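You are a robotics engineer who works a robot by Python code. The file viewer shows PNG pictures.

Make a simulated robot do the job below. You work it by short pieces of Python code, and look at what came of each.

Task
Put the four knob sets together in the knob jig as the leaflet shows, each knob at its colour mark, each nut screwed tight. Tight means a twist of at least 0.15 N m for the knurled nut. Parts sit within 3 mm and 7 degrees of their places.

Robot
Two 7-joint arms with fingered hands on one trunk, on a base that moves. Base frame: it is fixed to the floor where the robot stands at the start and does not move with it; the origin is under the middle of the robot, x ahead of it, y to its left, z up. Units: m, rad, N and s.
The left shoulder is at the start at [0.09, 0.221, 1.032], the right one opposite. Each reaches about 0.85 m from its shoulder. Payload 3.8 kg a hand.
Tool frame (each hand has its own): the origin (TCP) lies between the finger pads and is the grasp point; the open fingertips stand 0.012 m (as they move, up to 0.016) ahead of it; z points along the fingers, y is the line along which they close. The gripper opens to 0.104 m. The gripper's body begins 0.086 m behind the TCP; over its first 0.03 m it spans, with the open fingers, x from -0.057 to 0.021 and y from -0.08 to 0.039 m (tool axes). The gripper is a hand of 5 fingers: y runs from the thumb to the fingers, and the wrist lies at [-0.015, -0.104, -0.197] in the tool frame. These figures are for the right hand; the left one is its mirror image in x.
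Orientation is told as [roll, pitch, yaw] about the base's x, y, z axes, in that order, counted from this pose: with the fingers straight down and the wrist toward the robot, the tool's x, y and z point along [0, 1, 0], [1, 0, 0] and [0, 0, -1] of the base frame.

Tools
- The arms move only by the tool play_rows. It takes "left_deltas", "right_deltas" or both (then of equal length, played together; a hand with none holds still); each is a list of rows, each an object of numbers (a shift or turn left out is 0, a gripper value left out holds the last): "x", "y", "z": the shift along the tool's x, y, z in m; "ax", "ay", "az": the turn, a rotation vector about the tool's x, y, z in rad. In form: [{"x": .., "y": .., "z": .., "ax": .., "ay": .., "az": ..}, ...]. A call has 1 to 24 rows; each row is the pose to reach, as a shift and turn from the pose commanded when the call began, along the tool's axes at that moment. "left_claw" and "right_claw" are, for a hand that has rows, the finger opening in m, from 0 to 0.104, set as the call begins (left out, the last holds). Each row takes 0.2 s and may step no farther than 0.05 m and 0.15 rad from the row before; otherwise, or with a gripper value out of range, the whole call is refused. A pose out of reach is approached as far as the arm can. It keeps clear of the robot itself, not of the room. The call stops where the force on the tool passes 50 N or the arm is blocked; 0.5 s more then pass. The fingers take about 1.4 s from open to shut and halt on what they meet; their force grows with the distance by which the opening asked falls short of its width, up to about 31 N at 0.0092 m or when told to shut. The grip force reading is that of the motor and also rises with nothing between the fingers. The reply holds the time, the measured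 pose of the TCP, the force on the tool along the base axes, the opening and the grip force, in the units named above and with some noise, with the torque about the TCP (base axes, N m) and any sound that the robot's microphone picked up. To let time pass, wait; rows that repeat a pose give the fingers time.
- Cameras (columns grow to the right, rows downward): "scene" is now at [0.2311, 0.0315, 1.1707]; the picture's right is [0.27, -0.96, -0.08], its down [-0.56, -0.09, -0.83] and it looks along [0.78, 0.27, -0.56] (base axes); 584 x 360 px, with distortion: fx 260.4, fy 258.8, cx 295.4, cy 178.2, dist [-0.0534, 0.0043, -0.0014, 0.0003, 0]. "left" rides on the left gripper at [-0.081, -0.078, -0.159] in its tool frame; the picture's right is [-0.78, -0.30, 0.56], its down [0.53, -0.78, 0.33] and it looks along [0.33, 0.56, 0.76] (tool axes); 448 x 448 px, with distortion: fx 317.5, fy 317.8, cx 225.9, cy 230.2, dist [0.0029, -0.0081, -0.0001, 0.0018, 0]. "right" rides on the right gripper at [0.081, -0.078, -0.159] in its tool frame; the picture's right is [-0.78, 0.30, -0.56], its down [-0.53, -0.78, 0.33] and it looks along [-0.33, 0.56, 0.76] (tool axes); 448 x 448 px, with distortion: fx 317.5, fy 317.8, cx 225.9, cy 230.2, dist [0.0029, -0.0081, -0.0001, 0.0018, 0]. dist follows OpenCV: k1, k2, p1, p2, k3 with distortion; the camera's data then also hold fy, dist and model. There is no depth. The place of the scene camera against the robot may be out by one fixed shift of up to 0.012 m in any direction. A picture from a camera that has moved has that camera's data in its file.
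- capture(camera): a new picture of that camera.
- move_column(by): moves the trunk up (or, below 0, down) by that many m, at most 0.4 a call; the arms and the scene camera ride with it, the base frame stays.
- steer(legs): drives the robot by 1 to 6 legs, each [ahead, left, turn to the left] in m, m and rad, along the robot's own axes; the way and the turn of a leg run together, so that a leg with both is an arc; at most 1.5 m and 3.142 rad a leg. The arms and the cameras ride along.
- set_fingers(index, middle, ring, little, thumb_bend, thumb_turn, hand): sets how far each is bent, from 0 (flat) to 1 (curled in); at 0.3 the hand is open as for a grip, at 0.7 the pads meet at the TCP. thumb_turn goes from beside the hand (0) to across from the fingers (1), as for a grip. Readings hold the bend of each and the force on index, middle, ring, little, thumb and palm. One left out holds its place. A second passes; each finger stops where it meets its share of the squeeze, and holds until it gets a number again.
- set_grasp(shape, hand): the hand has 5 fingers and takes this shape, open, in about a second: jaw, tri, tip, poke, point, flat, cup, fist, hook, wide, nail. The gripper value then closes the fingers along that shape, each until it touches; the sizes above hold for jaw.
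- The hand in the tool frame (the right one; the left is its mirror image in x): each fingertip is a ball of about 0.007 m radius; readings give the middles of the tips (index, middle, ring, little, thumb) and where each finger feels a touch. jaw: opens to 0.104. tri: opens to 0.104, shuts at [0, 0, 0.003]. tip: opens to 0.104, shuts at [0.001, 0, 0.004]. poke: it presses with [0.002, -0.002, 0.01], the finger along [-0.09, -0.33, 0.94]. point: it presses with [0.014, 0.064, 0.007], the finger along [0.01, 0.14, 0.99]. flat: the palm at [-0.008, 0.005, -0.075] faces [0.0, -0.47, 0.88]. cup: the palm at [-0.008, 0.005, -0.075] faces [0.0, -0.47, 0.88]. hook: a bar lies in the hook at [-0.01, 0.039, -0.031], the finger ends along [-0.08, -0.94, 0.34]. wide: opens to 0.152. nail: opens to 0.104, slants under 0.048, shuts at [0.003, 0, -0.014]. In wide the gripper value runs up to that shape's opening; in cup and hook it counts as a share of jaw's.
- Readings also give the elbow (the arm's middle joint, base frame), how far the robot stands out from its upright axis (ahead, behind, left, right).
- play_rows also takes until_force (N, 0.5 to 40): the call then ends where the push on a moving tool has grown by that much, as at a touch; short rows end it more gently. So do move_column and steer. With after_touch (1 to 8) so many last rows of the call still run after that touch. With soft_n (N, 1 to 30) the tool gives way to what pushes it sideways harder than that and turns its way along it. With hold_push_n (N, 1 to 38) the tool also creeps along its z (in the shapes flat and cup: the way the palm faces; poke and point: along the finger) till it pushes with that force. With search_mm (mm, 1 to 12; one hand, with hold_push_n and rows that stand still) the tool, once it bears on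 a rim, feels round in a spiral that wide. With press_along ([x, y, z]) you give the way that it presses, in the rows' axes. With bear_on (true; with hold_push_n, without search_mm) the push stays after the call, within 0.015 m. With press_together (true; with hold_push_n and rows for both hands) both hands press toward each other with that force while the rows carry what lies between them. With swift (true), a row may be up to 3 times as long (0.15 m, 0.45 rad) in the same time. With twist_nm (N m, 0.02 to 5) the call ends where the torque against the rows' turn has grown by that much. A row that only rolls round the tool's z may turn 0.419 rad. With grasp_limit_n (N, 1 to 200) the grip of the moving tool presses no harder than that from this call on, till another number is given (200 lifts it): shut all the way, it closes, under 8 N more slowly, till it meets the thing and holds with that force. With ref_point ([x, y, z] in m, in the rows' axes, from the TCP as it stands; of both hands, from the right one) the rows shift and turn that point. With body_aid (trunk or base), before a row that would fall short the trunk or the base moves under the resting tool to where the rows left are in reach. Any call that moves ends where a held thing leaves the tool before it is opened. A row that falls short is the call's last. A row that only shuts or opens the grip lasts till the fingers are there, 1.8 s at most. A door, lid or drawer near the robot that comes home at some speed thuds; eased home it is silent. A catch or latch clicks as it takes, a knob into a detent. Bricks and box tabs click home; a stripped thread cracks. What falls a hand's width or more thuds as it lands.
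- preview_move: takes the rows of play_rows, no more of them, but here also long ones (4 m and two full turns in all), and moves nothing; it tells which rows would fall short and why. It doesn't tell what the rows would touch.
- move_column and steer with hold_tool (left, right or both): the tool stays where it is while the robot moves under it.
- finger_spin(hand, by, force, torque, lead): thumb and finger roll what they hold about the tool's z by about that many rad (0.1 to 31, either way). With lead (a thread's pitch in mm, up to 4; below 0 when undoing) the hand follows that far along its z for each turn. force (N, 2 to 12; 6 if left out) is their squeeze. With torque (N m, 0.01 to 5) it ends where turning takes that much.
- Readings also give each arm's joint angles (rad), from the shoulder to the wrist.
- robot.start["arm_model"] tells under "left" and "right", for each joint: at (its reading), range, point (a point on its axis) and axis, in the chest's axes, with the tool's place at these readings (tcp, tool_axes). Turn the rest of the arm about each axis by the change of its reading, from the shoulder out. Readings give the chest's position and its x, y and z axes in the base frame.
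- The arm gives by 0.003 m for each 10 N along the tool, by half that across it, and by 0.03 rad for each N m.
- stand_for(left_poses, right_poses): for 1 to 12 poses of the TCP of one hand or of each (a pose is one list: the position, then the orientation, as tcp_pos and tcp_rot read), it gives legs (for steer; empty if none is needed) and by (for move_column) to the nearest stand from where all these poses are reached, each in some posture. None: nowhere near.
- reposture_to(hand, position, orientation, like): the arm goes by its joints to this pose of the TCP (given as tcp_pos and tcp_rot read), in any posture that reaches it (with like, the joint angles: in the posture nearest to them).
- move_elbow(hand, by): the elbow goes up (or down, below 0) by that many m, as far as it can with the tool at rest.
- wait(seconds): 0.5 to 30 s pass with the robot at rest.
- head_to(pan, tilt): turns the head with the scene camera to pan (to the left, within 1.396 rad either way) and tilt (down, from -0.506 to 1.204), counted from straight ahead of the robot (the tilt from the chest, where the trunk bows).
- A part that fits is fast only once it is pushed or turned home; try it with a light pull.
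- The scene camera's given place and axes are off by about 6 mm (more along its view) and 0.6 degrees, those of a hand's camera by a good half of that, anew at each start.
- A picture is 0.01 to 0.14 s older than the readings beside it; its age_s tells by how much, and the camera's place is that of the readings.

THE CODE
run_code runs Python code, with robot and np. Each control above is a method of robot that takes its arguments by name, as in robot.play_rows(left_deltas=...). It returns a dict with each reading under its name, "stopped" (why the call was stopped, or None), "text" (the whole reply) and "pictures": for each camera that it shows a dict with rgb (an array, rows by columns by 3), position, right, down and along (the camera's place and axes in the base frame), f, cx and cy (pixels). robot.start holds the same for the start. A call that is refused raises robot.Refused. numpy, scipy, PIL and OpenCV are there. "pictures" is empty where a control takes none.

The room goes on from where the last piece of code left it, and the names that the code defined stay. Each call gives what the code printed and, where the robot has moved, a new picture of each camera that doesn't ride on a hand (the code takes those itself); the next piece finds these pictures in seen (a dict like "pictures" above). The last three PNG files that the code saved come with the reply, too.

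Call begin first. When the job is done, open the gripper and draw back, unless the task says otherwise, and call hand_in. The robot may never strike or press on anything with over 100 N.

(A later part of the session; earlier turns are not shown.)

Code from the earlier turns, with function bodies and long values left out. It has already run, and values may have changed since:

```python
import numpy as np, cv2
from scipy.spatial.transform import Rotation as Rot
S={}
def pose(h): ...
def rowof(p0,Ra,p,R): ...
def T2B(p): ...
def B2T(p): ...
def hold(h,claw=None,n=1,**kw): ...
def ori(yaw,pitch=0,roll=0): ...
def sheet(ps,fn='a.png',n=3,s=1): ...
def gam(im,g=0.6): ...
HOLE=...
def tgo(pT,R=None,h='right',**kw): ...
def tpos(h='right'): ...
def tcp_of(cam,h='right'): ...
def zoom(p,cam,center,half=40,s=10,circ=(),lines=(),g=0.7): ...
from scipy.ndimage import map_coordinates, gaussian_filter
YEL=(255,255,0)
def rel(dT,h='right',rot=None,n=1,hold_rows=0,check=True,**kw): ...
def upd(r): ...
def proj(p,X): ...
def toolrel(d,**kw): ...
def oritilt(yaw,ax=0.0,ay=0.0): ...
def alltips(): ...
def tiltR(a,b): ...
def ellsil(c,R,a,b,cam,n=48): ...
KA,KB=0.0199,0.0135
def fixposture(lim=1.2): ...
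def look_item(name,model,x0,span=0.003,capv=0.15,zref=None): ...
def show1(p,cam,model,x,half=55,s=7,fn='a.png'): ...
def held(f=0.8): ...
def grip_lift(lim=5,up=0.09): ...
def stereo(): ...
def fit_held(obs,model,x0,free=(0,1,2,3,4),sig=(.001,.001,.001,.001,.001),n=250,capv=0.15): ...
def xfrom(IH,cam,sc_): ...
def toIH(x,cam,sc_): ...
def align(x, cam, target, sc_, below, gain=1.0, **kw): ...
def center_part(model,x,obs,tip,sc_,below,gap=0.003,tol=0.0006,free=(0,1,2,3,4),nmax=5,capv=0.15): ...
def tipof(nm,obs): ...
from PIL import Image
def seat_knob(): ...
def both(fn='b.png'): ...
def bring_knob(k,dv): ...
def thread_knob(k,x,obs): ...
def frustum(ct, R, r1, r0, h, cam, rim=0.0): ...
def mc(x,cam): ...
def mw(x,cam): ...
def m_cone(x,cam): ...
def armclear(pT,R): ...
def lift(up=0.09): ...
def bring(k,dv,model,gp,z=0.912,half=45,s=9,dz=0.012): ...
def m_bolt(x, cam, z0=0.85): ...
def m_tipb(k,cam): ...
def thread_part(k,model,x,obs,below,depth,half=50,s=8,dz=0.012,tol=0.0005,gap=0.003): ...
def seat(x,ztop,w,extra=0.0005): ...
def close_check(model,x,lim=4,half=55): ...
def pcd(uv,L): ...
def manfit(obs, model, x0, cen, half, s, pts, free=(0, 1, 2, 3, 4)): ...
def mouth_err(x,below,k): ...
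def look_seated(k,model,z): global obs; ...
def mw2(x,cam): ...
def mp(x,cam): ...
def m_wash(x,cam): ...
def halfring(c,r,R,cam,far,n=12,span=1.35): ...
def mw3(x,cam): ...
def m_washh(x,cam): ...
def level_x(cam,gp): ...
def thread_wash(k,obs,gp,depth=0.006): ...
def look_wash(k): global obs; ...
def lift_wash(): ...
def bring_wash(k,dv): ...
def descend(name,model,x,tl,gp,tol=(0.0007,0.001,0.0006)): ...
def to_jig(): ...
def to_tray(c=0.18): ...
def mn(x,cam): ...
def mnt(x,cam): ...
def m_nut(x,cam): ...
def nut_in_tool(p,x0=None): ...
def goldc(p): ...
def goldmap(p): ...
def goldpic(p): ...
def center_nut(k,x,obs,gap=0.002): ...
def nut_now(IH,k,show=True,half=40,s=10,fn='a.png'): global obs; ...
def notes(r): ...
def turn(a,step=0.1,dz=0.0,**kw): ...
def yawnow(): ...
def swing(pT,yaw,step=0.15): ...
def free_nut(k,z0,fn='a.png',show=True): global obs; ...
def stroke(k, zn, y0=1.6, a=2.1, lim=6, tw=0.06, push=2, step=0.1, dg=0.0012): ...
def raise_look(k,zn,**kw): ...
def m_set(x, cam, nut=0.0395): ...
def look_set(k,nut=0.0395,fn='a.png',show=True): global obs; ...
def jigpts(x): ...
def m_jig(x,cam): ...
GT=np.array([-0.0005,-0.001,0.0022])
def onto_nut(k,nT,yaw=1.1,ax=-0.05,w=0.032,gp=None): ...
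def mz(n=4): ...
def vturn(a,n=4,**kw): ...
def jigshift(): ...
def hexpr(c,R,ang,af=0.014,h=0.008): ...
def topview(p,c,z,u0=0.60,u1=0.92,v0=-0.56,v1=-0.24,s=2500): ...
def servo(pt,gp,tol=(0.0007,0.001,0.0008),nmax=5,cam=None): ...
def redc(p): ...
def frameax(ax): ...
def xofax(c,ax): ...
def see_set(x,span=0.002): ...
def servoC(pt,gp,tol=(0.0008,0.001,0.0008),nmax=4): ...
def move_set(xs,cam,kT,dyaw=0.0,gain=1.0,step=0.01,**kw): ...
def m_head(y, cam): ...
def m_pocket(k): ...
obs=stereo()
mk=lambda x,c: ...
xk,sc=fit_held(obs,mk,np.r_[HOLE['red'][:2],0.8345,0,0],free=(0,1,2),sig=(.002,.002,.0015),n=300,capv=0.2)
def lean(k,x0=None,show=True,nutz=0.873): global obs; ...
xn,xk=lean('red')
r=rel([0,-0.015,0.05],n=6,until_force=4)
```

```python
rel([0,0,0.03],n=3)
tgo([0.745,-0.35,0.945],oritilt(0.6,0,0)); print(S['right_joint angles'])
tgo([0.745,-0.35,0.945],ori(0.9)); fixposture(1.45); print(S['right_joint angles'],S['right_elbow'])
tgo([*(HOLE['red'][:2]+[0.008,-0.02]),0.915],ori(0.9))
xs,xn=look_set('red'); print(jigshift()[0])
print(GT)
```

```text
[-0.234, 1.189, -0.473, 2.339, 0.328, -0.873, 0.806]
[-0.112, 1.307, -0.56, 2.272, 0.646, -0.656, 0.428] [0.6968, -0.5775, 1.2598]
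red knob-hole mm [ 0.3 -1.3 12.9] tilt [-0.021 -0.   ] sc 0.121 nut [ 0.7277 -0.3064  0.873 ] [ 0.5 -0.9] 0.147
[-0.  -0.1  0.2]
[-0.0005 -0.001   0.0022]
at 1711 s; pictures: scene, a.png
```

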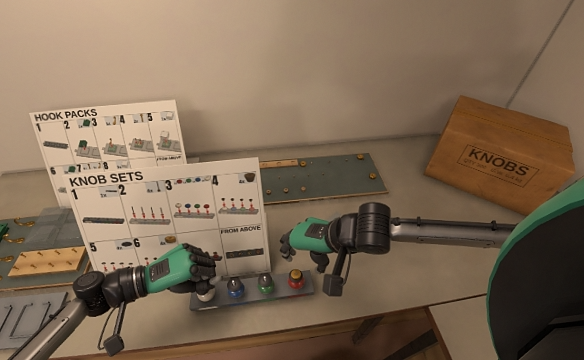

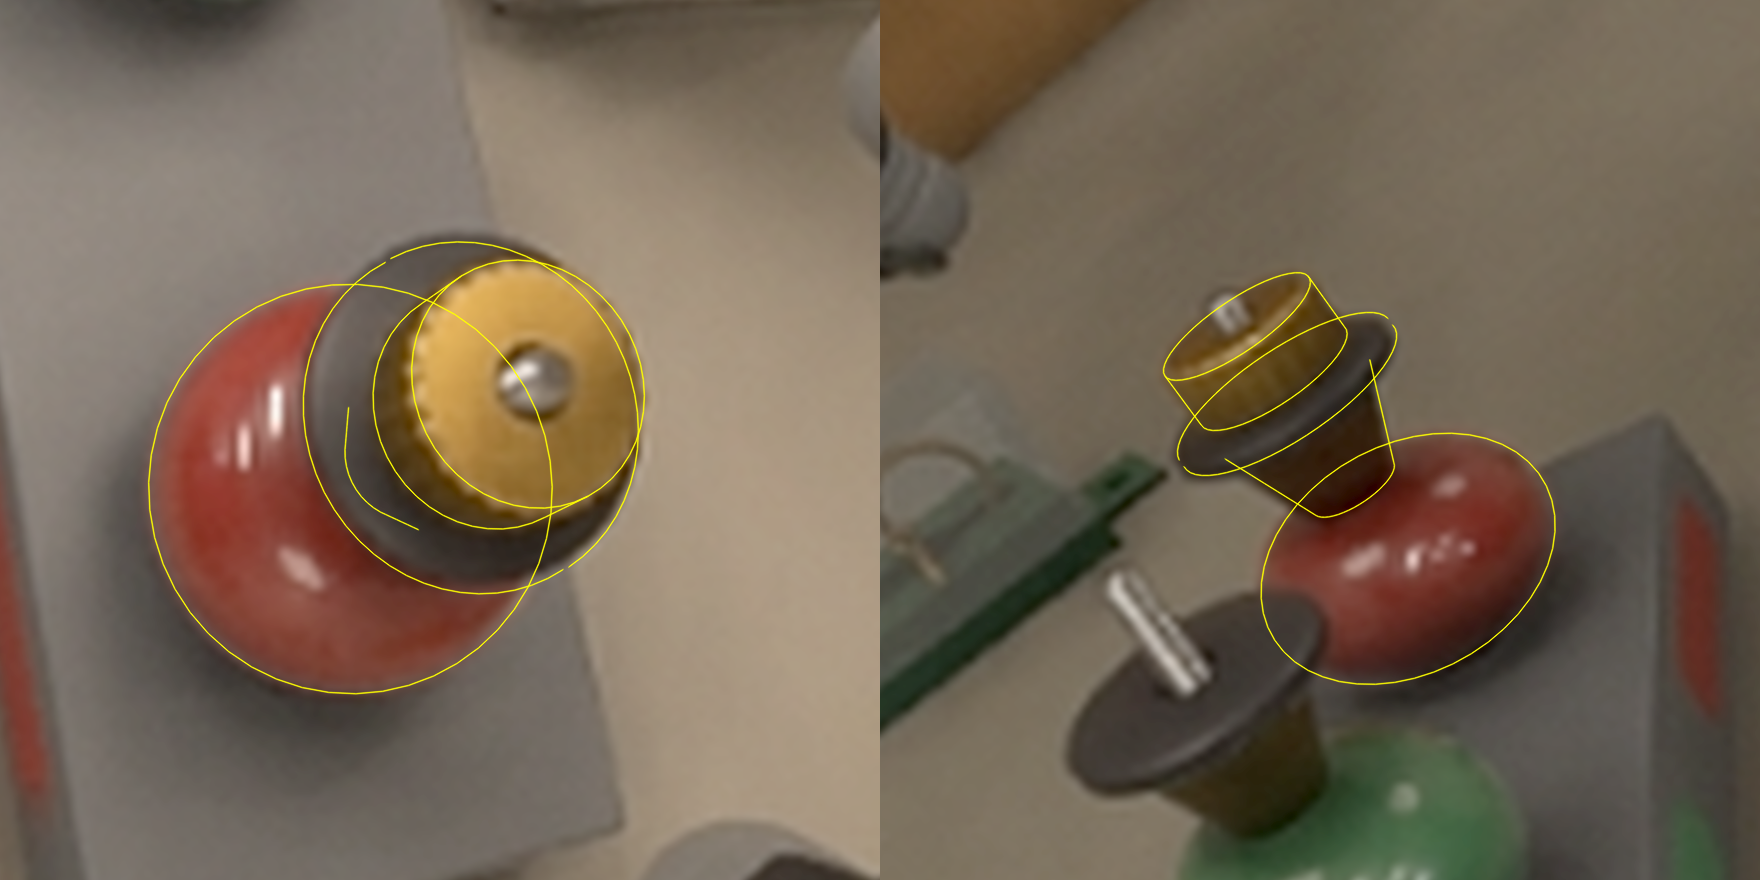

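```python
tgo([*(HOLE['red'][:2]+[0.0,-0.01]),0.925],ori(0.9))
upd(robot.set_grasp(shape='tip',hand='right'))
tgo([*(HOLE['red'][:2]+[0.0,-0.005]),0.905],ori(0.2))
ims=[]
for w in (0.032,0.022,0.016):
    hold('right',w,n=2,grasp_limit_n=200); print(w,S['right_width'],S['right_fingertips'],S['right_bend'])
obs=stereo()
hold('right',0.022,n=2,grasp_limit_n=200);obs=stereo()
t,R=tcp_of(obs[0][1]); circ=[(t+R@np.array(x),0.007,YEL) for x in (S['right_fingertips'][0],S['right_fingertips'][4])]
sheet([zoom(p,c,t+[0,0,-0.005],half=60,s=7.5,circ=circ) for p,c,m in obs],'a.png',n=2)
print(S['right_joint angles'])
```

```text
0.032 0.0317 [[0.0005, 0.0227, 0.0037], [-0.0092, -0.0035, -0.0471], [-0.025, -0.0068, -0.0558], [-0.0354, -0.008, -0.0616], [-0.0002, -0.023, 0.0024]] [0.57, 0.93, 0.95, 0.96, 0.58, 1.0]
0.022 0.0197 [[0.0002, 0.0176, 0.0037], [-0.0088, -0.0041, -0.0474], [-0.025, -0.0068, -0.0558], [-0.0354, -0.008, -0.0616], [-0.0005, -0.0192, 0.0032]] [0.61, 0.94, 0.95, 0.96, 0.62, 1.0]
0.016 0.0167 [[0.0001, 0.0137, 0.0048], [-0.0087, -0.0045, -0.0471], [-0.0247, -0.0075, -0.0546], [-0.0373, -0.008, -0.0615], [0.0, -0.016, 0.0029]] [0.64, 0.93, 0.95, 0.96, 0.63, 1.0]
[-0.26, 0.7, -0.562, 2.25, -0.127, -1.222, 0.997]
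at 1720 s; pictures: scene, a.png
```

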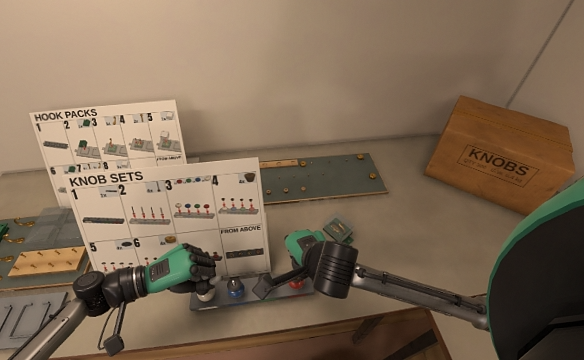

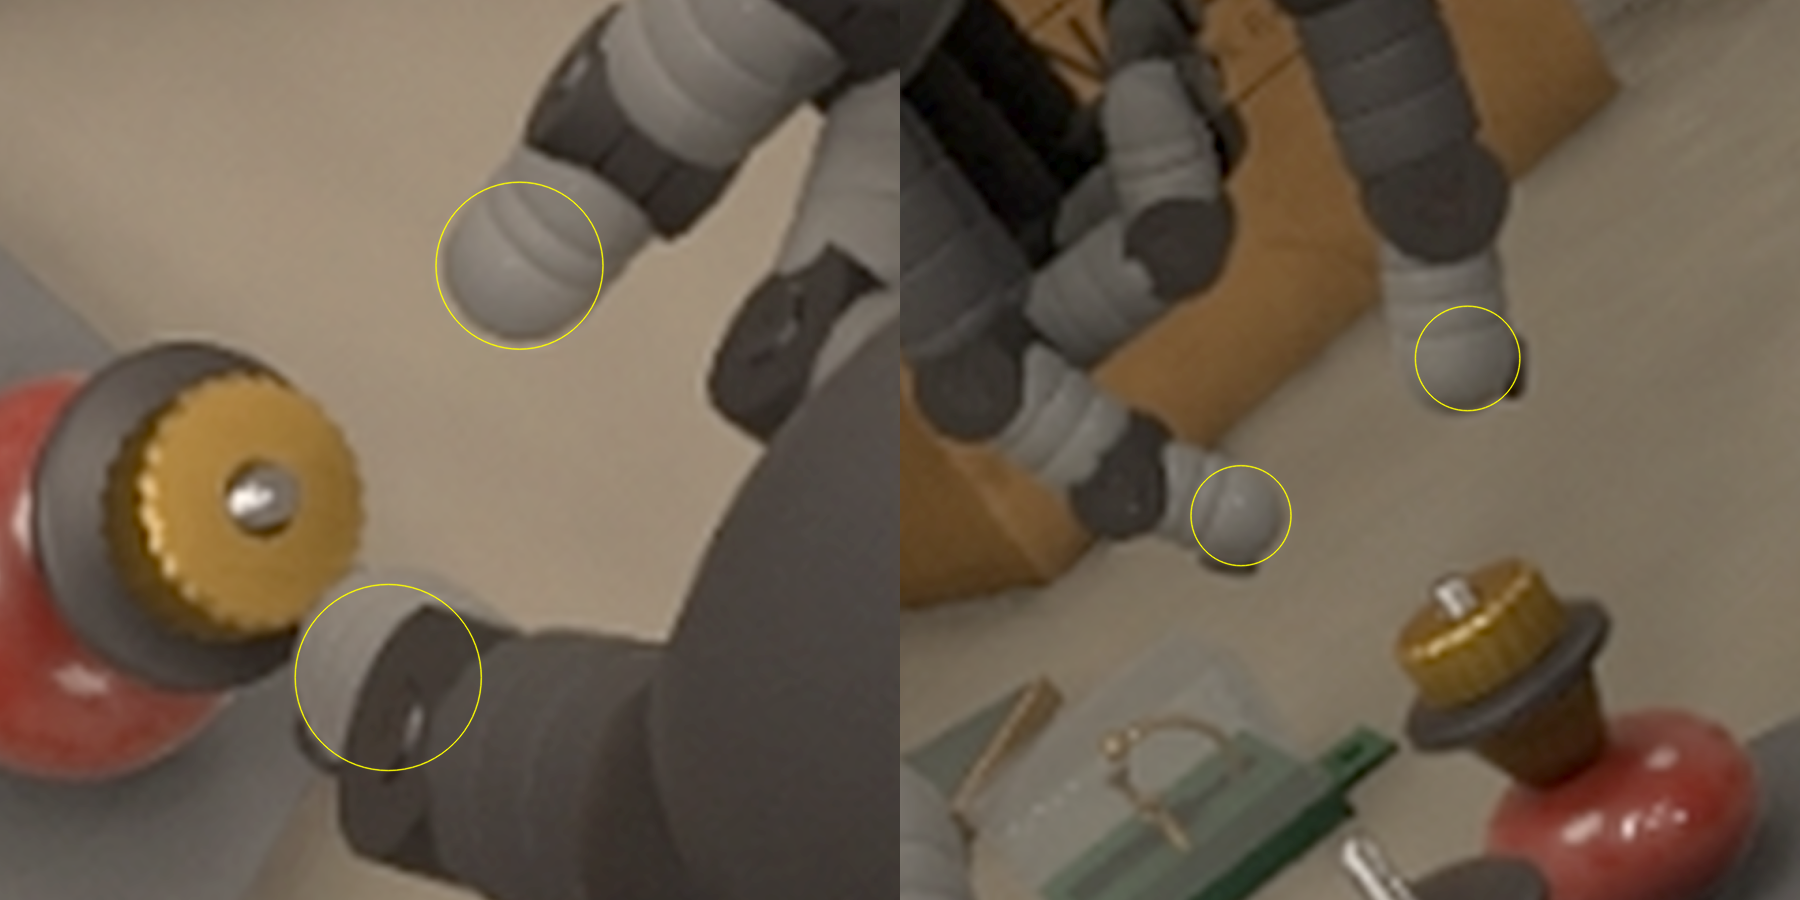

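```python
def gst(n=3):
    M,F=mz(n); T=S['right_fingertips']; l=[l for l in S['text'].split('\n') if l.startswith('right_touch')]
    f=S['right_finger forces']
    print('yaw',round(yawnow(),3),'M',M,'F',F,'w',S['right_width'],'f',f[0],f[1],f[4],'I',np.round(np.array(T[0])*1000,1),'T',np.round(np.array(T[4])*1000,1),l[0][12:] if l else '')
    return M,F
hold('right',0.032,n=1,grasp_limit_n=200)
tgo([*(HOLE['red'][:2]+[0.0,-0.0]),0.905],ori(0.9))
nT=free_nut('red',0.873,show=False)[:3]
GP=np.array([0.0,-0.0006,0.0018])
onto_nut('red',np.r_[(nT[:2]+HOLE['red'][:2])/2,0.873],yaw=0.9,ax=-0.025,gp=GP)
gst(); x2=free_nut('red',0.873)
```

```text
free nut [ 0.7277 -0.3062  0.8729] sc 0.142 in tool [ 2.   1.7 32.1]
nut - wanted, tool mm [ 0.  -0.  -0.2] 2
yaw 0.899 M [ 0.01  -0.017 -0.02 ] F [0. 0. 0.] w 0.0324 f 0.0 0.0 0.0 I [-0.2 22.8  3.5] T [ -0.1 -23.9   3. ] 
free nut [ 0.7275 -0.306   0.873 ] sc 0.133 in tool [-0.1 -0.7  1.6]
at 1731 s; pictures: scene, a.png
```

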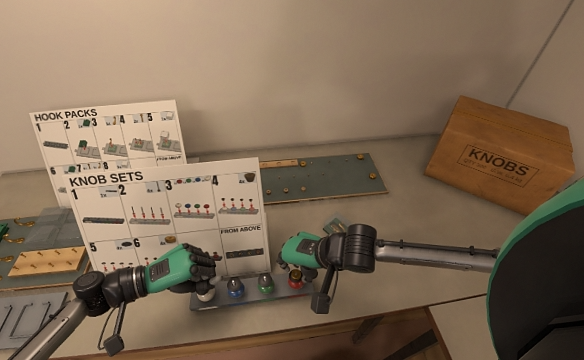

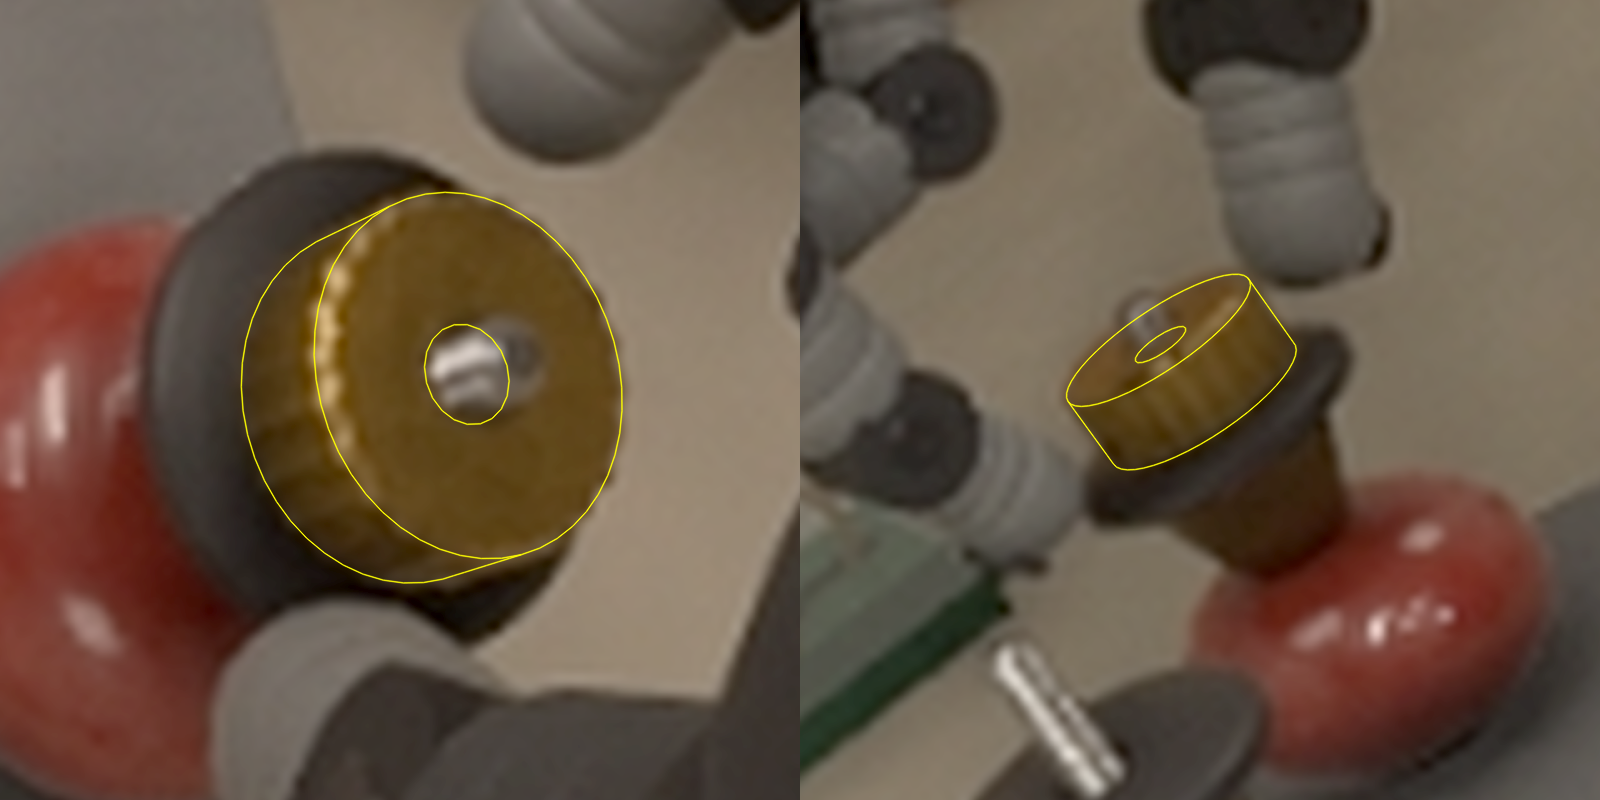

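```python
print(mz(8))
r=hold('right',0.015,n=3,grasp_limit_n=5); print(notes(r)); gst(); gst()
x2=free_nut('red',0.873)
```

```text
(array([-0.006, -0.01 , -0.001]), array([0.1, 0.1, 0.1]))
["right joints allow a turn about the tool's z of: [1.745, -4.189]"]
yaw 0.899 M [-0.003 -0.01  -0.   ] F [ 0.1 -0.1  0.1] w 0.0198 f 3.5 0.1 3.8 I [ 1.1 15.9  2.7] T [  0.  -16.6   2.5]  [[0.0003, 0.011, 0.0027], -, -, -, [-0.0002, -0.0113, 0.0026]]
yaw 0.899 M [-0.027 -0.003 -0.01 ] F [-0.3 -0.4 -0. ] w 0.0198 f 3.6 0.0 3.8 I [ 1.1 15.9  2.7] T [  0.  -16.6   2.5]  [[0.0006, 0.0111, 0.0027], -, -, -, [0.0004, -0.0108, 0.0029]]
free nut [ 0.7277 -0.3044  0.8731] sc 0.102 in tool [0.7 0.6 1.4]
at 1740 s; pictures: scene, a.png
```

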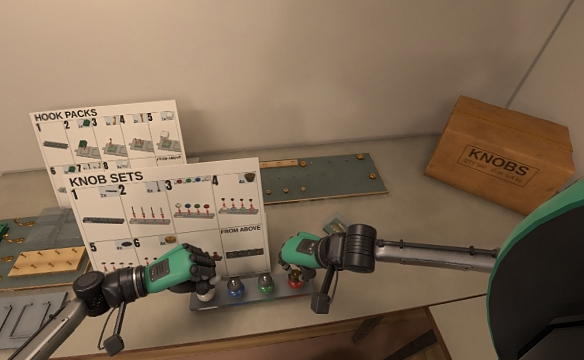

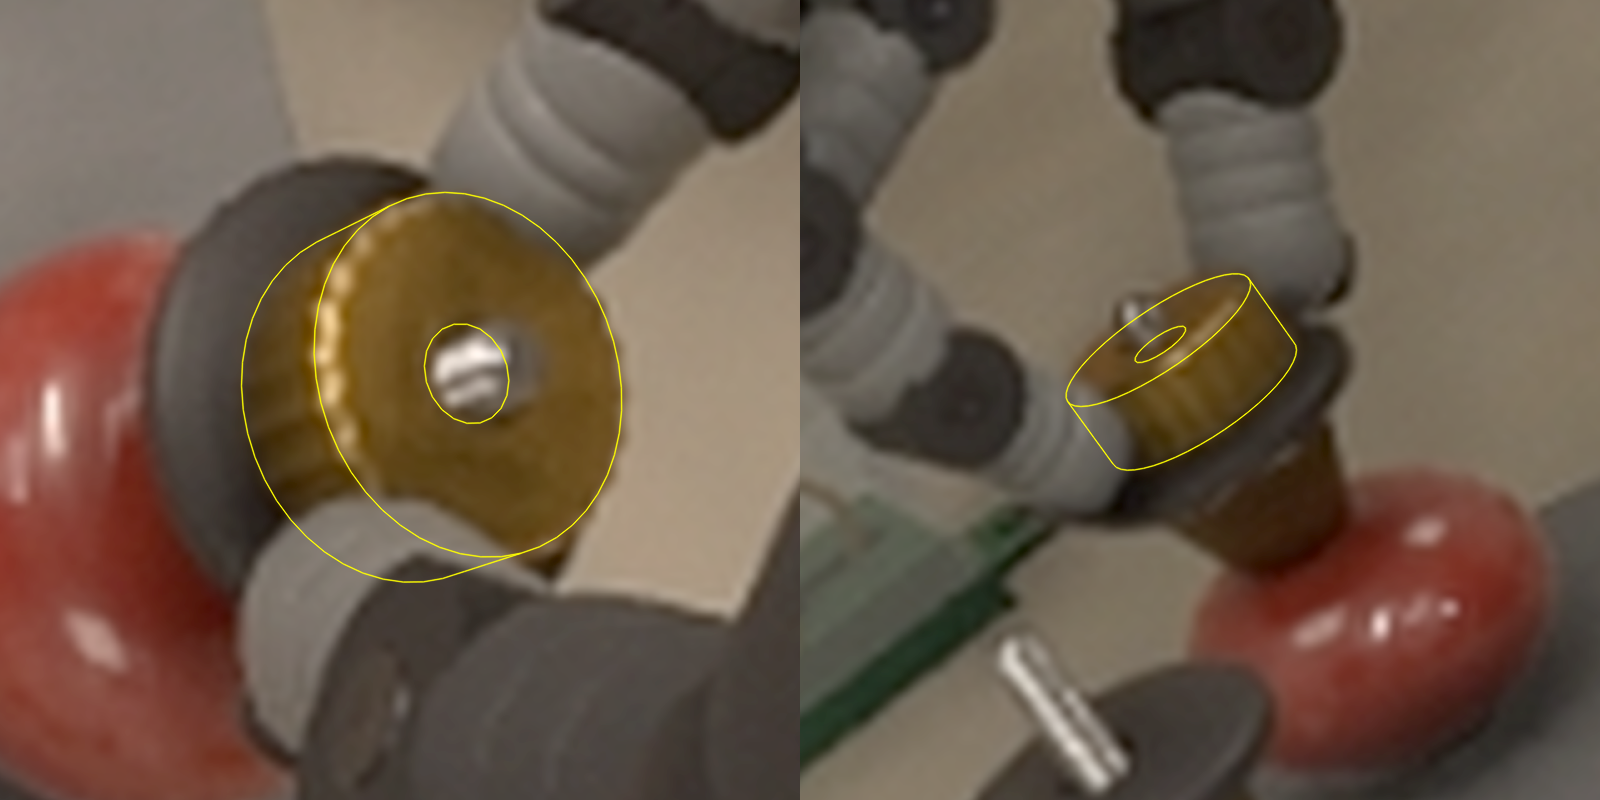

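```python
r=rel([0,0,-0.001],n=2); gst()
r=hold('right',0.015,n=2,grasp_limit_n=8); print(r['stopped']); gst()
x2=free_nut('red',0.873)
```

```text
yaw 0.899 M [-0.013 -0.017  0.003] F [-0.1 -0.   1.2] w 0.0174 f 4.7 0.0 4.4 I [-0.6 15.8  3.9] T [  0.  -16.4   2.1]  [[0.0008, 0.0103, 0.0037], -, -, -, [-0.0006, -0.0101, 0.0026]]
None
yaw 0.899 M [-0.007  0.003 -0.003] F [-0.  -0.3  1. ] w 0.017 f 7.5 0.0 7.4 I [ 0.2 14.6  4.6] T [  0.7 -16.4   3.4]  [[0.0006, 0.0113, 0.0034], -, -, -, [-0.0011, -0.0105, 0.0034]]
free nut [ 0.7279 -0.3051  0.8732] sc 0.1 in tool [0.2 0.3 1.2]
at 1745 s; pictures: scene, a.png
```

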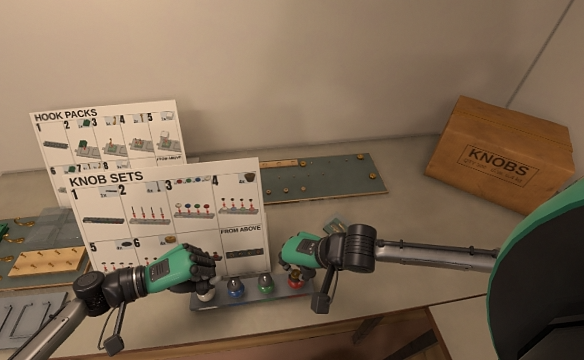

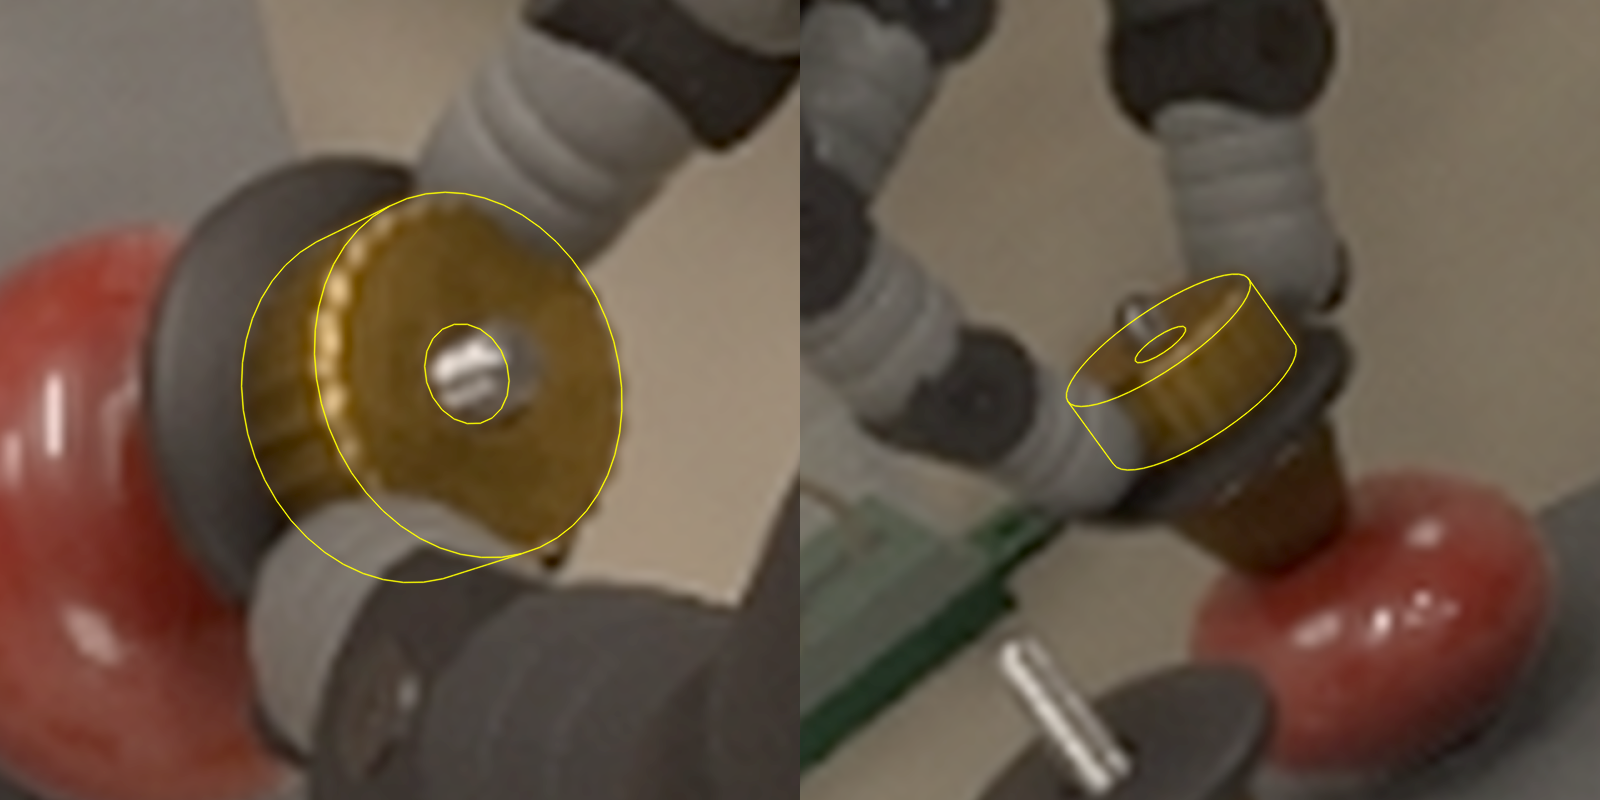

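```python
def tsteps(n,a=0.08,stop=0.2,drift=0.0022):
    out=[]
    for i in range(n):
        r=vturn(a,n=2); 
        if r['stopped']: print(r['stopped'])
        M,F=gst(3); out.append(M[2])
        T=np.array(S['right_fingertips']); f=S['right_finger forces']
        tl=[l for l in S['text'].split('\n') if l.startswith('right_touch')]
        if abs(M[2])>=stop or r['stopped'] or min(f[0],f[4])<2: break
        if abs(T[0,0]+T[4,0])/2>drift: print('drift'); break
    return out
tsteps(3); x2=free_nut('red',0.873)
```

```text
yaw 0.826 M [0.01  0.007 0.017] F [-0.3 -0.3  0.7] w 0.017 f 7.3 0.1 7.4 I [ 0.2 14.6  4.6] T [  0.7 -16.4   3.4]  [[0.001, 0.0105, 0.0041], -, -, -, [-0.0011, -0.01, 0.0022]]
yaw 0.744 M [0.017 0.003 0.01 ] F [-0.2 -0.2  1.4] w 0.017 f 7.3 0.0 7.6 I [ 0.2 14.6  4.6] T [  0.7 -16.4   3.4]  [[-0.0001, 0.0109, 0.0039], -, -, -, [-0.0011, -0.0098, 0.0028]]
yaw 0.664 M [0.01  0.003 0.013] F [-0.5 -0.1  1.5] w 0.0176 f 7.4 0.1 7.2 I [ 0.2 14.6  4.6] T [ -1.3 -16.4   2.1]  [[-0.0005, 0.0106, 0.0033], -, -, -, [-0.0005, -0.0109, 0.0027]]
free nut [ 0.7275 -0.3052  0.8733] sc 0.105 in tool [ 0.3 -0.2  0.9]
at 1752 s; pictures: scene, a.png
```

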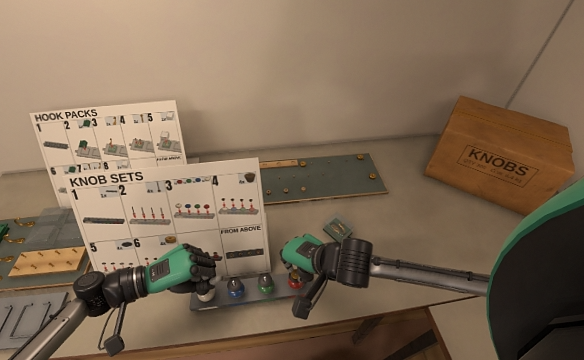

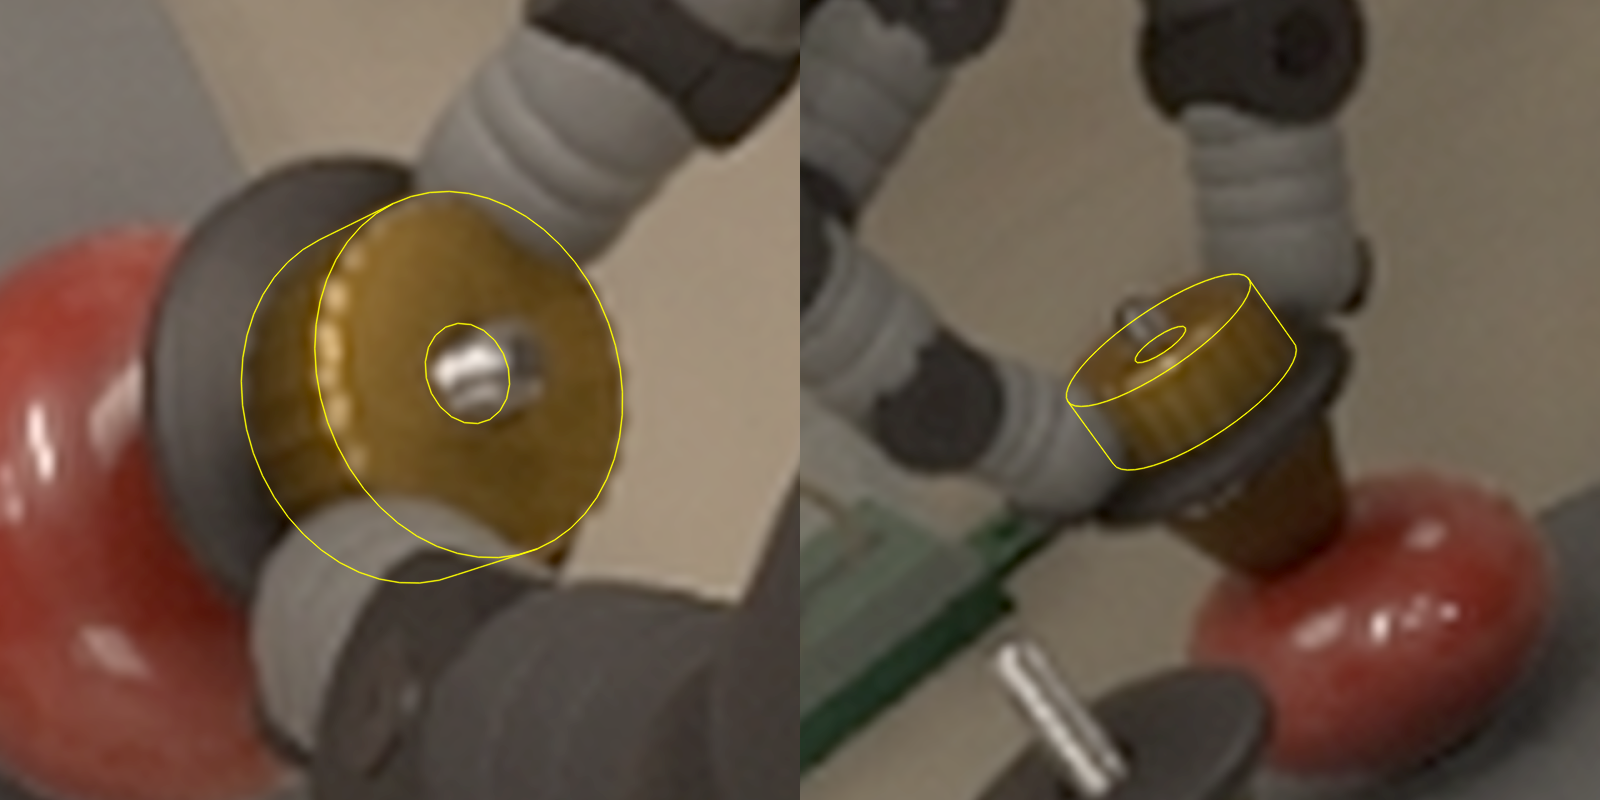

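```python
tsteps(6,stop=0.07); x2=free_nut('red',0.873)
```

```text
yaw 0.584 M [0.01  0.003 0.02 ] F [-0.5 -0.   0.7] w 0.0172 f 7.1 0.0 7.5 I [ 0.2 14.6  4.6] T [ -0.2 -15.8   3.1]  [[0.0006, 0.0103, 0.0042], -, -, -, [-0.0001, -0.0111, 0.0027]]
yaw 0.506 M [-0.007  0.     0.043] F [-0.3 -0.6  0.9] w 0.0172 f 7.0 0.1 7.6 I [ 0.2 14.6  4.6] T [ -0.2 -15.8   3.1]  [[-0.0003, 0.01, 0.0038], -, -, -, [0.0002, -0.0114, 0.003]]
yaw 0.428 M [ 0.   -0.01  0.04] F [-0.2 -0.5  0.7] w 0.0172 f 7.0 0.0 7.6 I [ 0.2 14.6  4.6] T [ -0.2 -15.8   3.1]  [[0.0, 0.0095, 0.0046], -, -, -, [0.0003, -0.0108, 0.0032]]
yaw 0.34 M [0.    0.017 0.053] F [-0.5 -0.3  1.9] w 0.0172 f 7.2 0.1 7.7 I [ 0.2 14.6  4.6] T [ -0.2 -15.8   3.1]  [[0.0004, 0.0095, 0.0037], -, -, -, [0.0001, -0.0107, 0.003]]
yaw 0.263 M [ 0.003 -0.037  0.033] F [-0.4 -0.2  3.2] w 0.0172 f 8.6 0.0 7.9 I [ 0.2 14.6  4.6] T [ -0.2 -15.8   3.1]  [[0.0001, 0.0106, 0.0042], -, -, -, [0.0, -0.0109, 0.003]]
yaw 0.182 M [0.    0.017 0.05 ] F [-0.4 -0.6  1.8] w 0.0173 f 7.3 0.1 8.0 I [ 0.2 14.6  4.6] T [ -0.2 -15.8   3.1]  [[0.0004, 0.0099, 0.0045], -, -, -, [0.0006, -0.0109, 0.0027]]
free nut [ 0.7283 -0.3049  0.8731] sc 0.114 in tool [ 0.3 -0.   0.8]
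at 1766 s; pictures: scene, a.png
```

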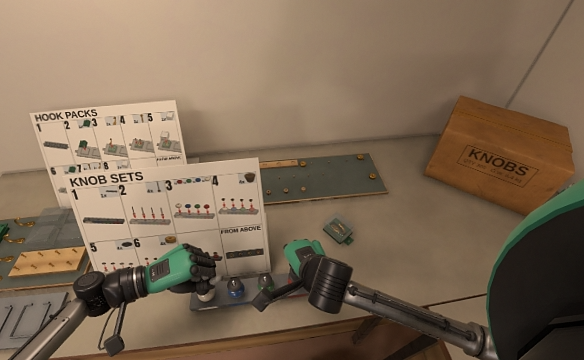

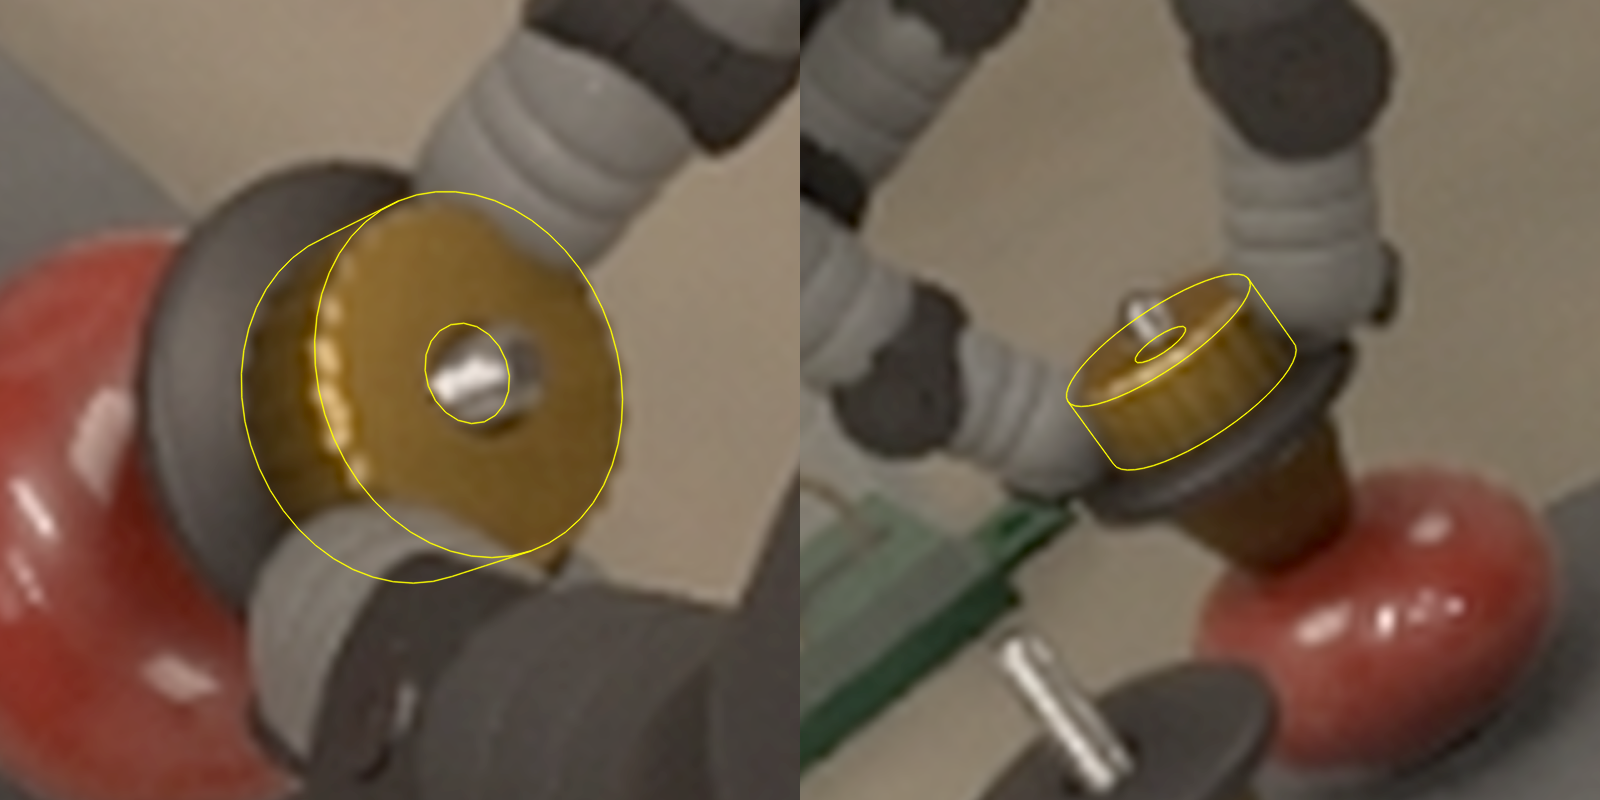

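```python
def unwrap(p,cam,x,a0,a1,n=240,dz=(0.0015,0.008),r=0.0109,m=14):
    A=np.linspace(a0,a1,n); Z=np.linspace(*dz,m); g=p['rgb'].astype(float).mean(2)
    pts=np.array([T2B([x[0]+r*np.cos(a),x[1]+r*np.sin(a),x[2]-z]) for z in Z for a in A]); uv=proj(cam,pts)
    return A,map_coordinates(g,[uv[:,1],uv[:,0]],order=3).reshape(m,n)
def knurl(o,x,span=0.8):
    p,cam,_=o; d=B2T(cam['position'])-x[:3]; ac=np.arctan2(d[1],d[0])
    A,I=unwrap(p,cam,x,ac-span,ac+span); s=I.mean(0); s=s/gaussian_filter(s,18)-1; w=np.hanning(len(s))
    return A,s*w,I
SEQ=[(yawnow(),obs,x2)]
A,s,I=knurl(obs[1],x2)
print([(N,round(abs((s*np.exp(1j*N*A)).sum()),2)) for N in range(16,48,2)])
for i in range(3):
    vturn(0.05,n=2); gst(); x2=free_nut('red',0.873,show=False); SEQ.append((yawnow(),obs,x2))
xm=np.mean([s_[2] for s_ in SEQ],0)
rows=[]
for y,o,x in SEQ:
    A,s,I=knurl(o[1],xm); rows.append(I)
    print(round(y,3),[(N,round(abs((s*np.exp(1j*N*A)).sum()),2),round(np.angle((s*np.exp(1j*N*A)).sum())/N,3)) for N in (24,28,30,32)])
im=np.vstack(rows); im=(im-im.min())/(im.max()-im.min())*255
Image.fromarray(im.astype(np.uint8)).resize((1200,560)).save('a.png')
sheet([zoom(o[1][0],o[1][1],T2B([*HOLE['red'][:2],0.848]),half=45,s=5) for y,o,x in SEQ],'b.png',n=4)
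```

```text
[(16, np.float64(2.29)), (18, np.float64(3.52)), (20, np.float64(4.12)), (22, np.float64(3.59)), (24, np.float64(2.36)), (26, np.float64(1.62)), (28, np.float64(1.44)), (30, np.float64(0.96)), (32, np.float64(0.38)), (34, np.float64(0.09)), (36, np.float64(0.17)), (38, np.float64(0.31)), (40, np.float64(0.35)), (42, np.float64(0.28)), (44, np.float64(0.18)), (46, np.float64(0.09))]
yaw 0.138 M [ 0.013 -0.003  0.047] F [-0.5 -0.7  2.7] w 0.0173 f 7.8 0.0 7.8 I [ 0.2 14.6  4.6] T [ -0.2 -15.8   3.1]  [[-0.0003, 0.0097, 0.0045], -, -, -, [0.0001, -0.0108, 0.0025]]
free nut [ 0.7282 -0.3051  0.8731] sc 0.113 in tool [0.2 0.1 0.7]
yaw 0.088 M [-0.003  0.01   0.04 ] F [-0.  -0.6  0.9] w 0.0179 f 6.9 0.0 7.5 I [ 0.2 14.6  4.6] T [ -0.2 -15.8   3.1]  [[0.0003, 0.01, 0.0035], -, -, -, [0.0004, -0.0108, 0.0031]]
free nut [ 0.7282 -0.3053  0.8731] sc 0.111 in tool [0.3 0.1 0.9]
yaw 0.035 M [-0.003  0.03   0.057] F [-0.5 -0.6  0.7] w 0.0179 f 7.1 0.0 7.8 I [ 0.2 14.6  4.6] T [ -0.2 -15.8   3.1]  [[0.0002, 0.0101, 0.004], -, -, -, [0.0002, -0.011, 0.0019]]
free nut [ 0.7284 -0.3053  0.8724] sc 0.111 in tool [-0.2  0.5  1.9]
0.182 [(24, np.float64(2.3), np.float64(0.064)), (28, np.float64(1.38), np.float64(0.068)), (30, np.float64(0.9), np.float64(-0.02)), (32, np.float64(0.32), np.float64(-0.089))]
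0.138 [(24, np.float64(2.32), np.float64(0.019)), (28, np.float64(1.56), np.float64(0.042)), (30, np.float64(0.92), np.float64(-0.037)), (32, np.float64(0.32), np.float64(-0.078))]
0.088 [(24, np.float64(1.81), np.float64(-0.012)), (28, np.float64(1.16), np.float64(0.008)), (30, np.float64(0.67), np.float64(-0.072)), (32, np.float64(0.17), np.float64(0.073))]
0.035 [(24, np.float64(1.14), np.float64(-0.075)), (28, np.float64(1.2), np.float64(-0.067)), (30, np.float64(1.01), np.float64(0.072)), (32, np.float64(0.66), np.float64(0.004))]
at 1774 s; pictures: scene, a.png, b.png
```

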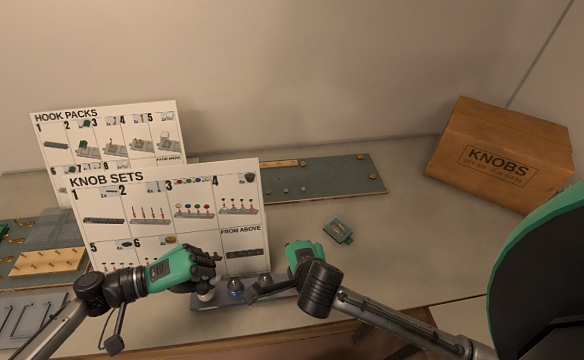

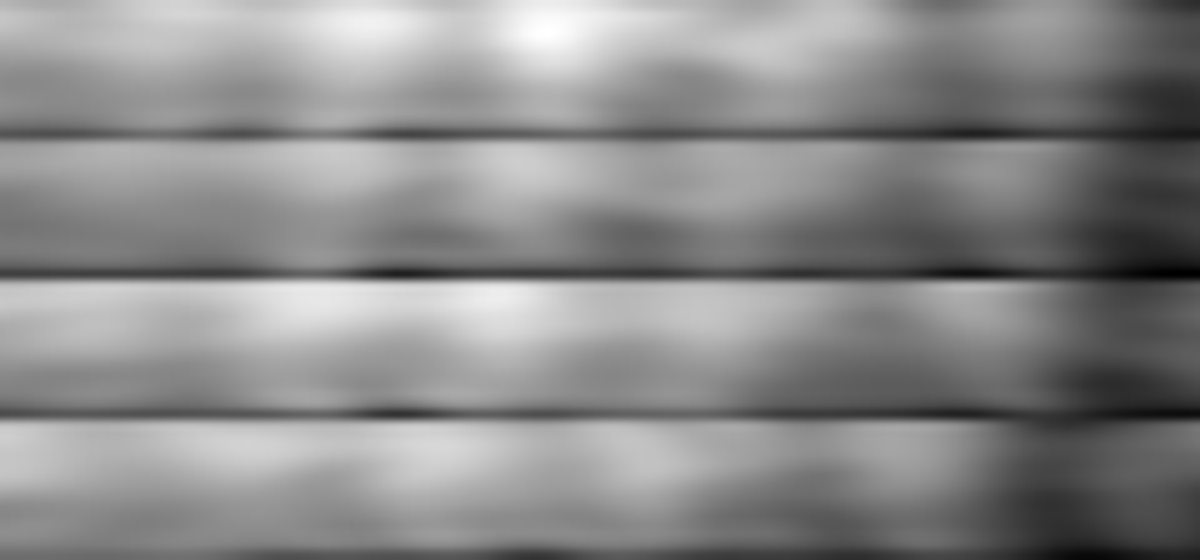

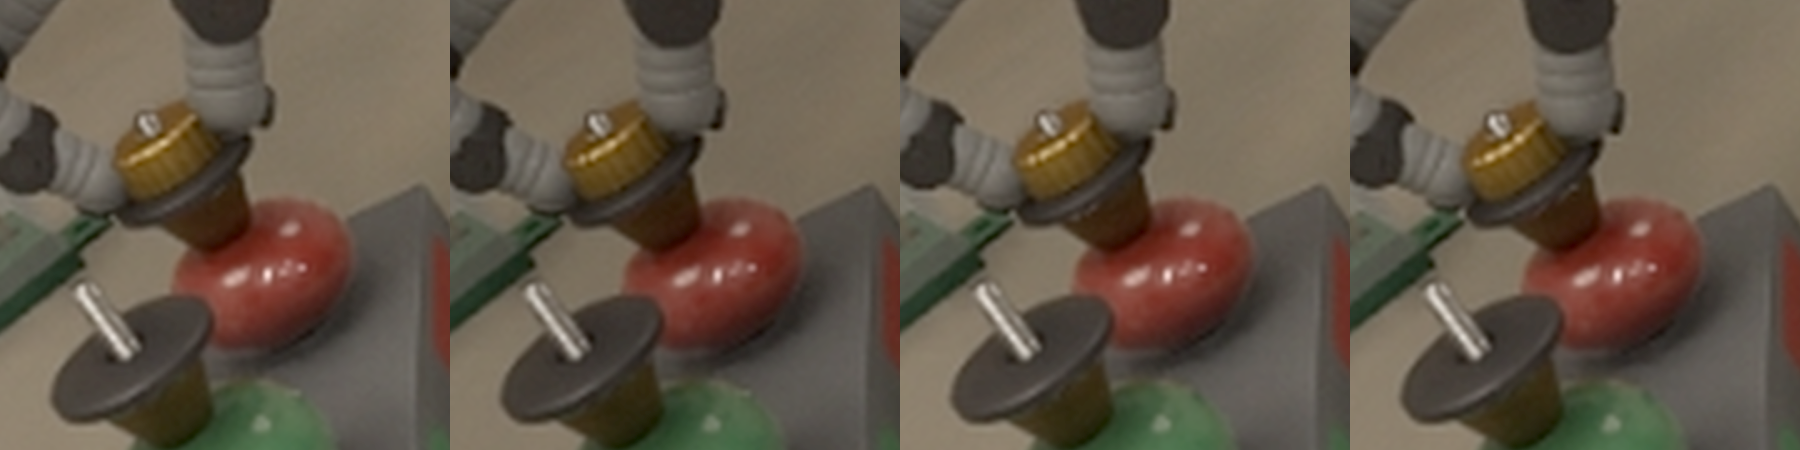

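```python
def release(w=0.030):
    F=mz(1)[1][2]
    if F>0.4: rel([0,0,min(0.0012,0.0003+F*0.0004)],n=2)
    hold('right',w,n=1,grasp_limit_n=200)
def swingT(pT,yaw,ax=-0.025,step=0.15):
    p0,Ra=pose('right'); y0=yawnow(); n=max(2,int(np.ceil(abs(yaw-y0)/step))); P=T2B(pT)
    dR=Rot.from_matrix(oritilt(y0,ax,0).T@Ra).as_rotvec()
    ps=[(p0+(P-p0)*min(1,(i+1)/max(1,n//2)),oritilt(y0+(yaw-y0)*(i+1)/n,ax,0)@Rot.from_rotvec(dR*(1-(i+1)/n)).as_matrix()) for i in range(n)]
    r=upd(robot.play_rows(right_deltas=[rowof(p0,Ra,p,R_) for p,R_ in ps]))
    if r['stopped']: raise Exception(r['stopped'])
    return r
release(); gst(2); x2=free_nut('red',0.873,show=False); oA=obs
swingT(tpos()+[0,0,0.001],1.5); x2=free_nut('red',0.873,show=False); print(S['right_joint angles'])
def knobtex(o,k,n=360):
    p,cam,_=o; A=np.linspace(-np.pi,np.pi,n); E=np.linspace(0.9,-0.3,50); c=T2B([*HOLE[k][:2],0.834])
    pts=np.array([[T2B([KA*np.cos(e)*np.cos(a),KA*np.cos(e)*np.sin(a),KB*np.sin(e)]) for a in A] for e in E]).reshape(-1,3)
    nr=pts/np.array([KA,KA,KB])**2; vis=((cam['position']-c-pts)*nr).sum(1)>0
    uv=proj(cam,c+pts); im=np.stack([map_coordinates(p['rgb'][...,j].astype(float),[uv[:,1],uv[:,0]],order=1) for j in range(3)],-1)
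    im[~vis]=0; return gam(im.reshape(50,n,3).astype(np.uint8),0.6)
Image.fromarray(np.vstack([knobtex(o,'red') for o in (SEQ[0][1][0],SEQ[3][1][0],obs[0],SEQ[0][1][1],SEQ[3][1][1],obs[1])])).resize((1440,1200),Image.LANCZOS).save('a.png')
oB=obs
```

```text
yaw 0.031 M [-0.005  0.005 -0.035] F [0.4 0.4 0.1] w 0.0306 f 0.0 0.1 0.0 I [ 0.  22.9  4. ] T [ -0.3 -22.5   2.9] 
free nut [ 0.7274 -0.3053  0.8731] sc 0.137 in tool [-0.3 -0.6  0.9]
free nut [ 0.7277 -0.3053  0.8727] sc 0.119 in tool [ 1.1 -0.1  2.5]
[0.316, 1.108, -1.025, 1.953, 1.262, -0.593, -0.634]
at 1781 s; pictures: scene, a.png
```

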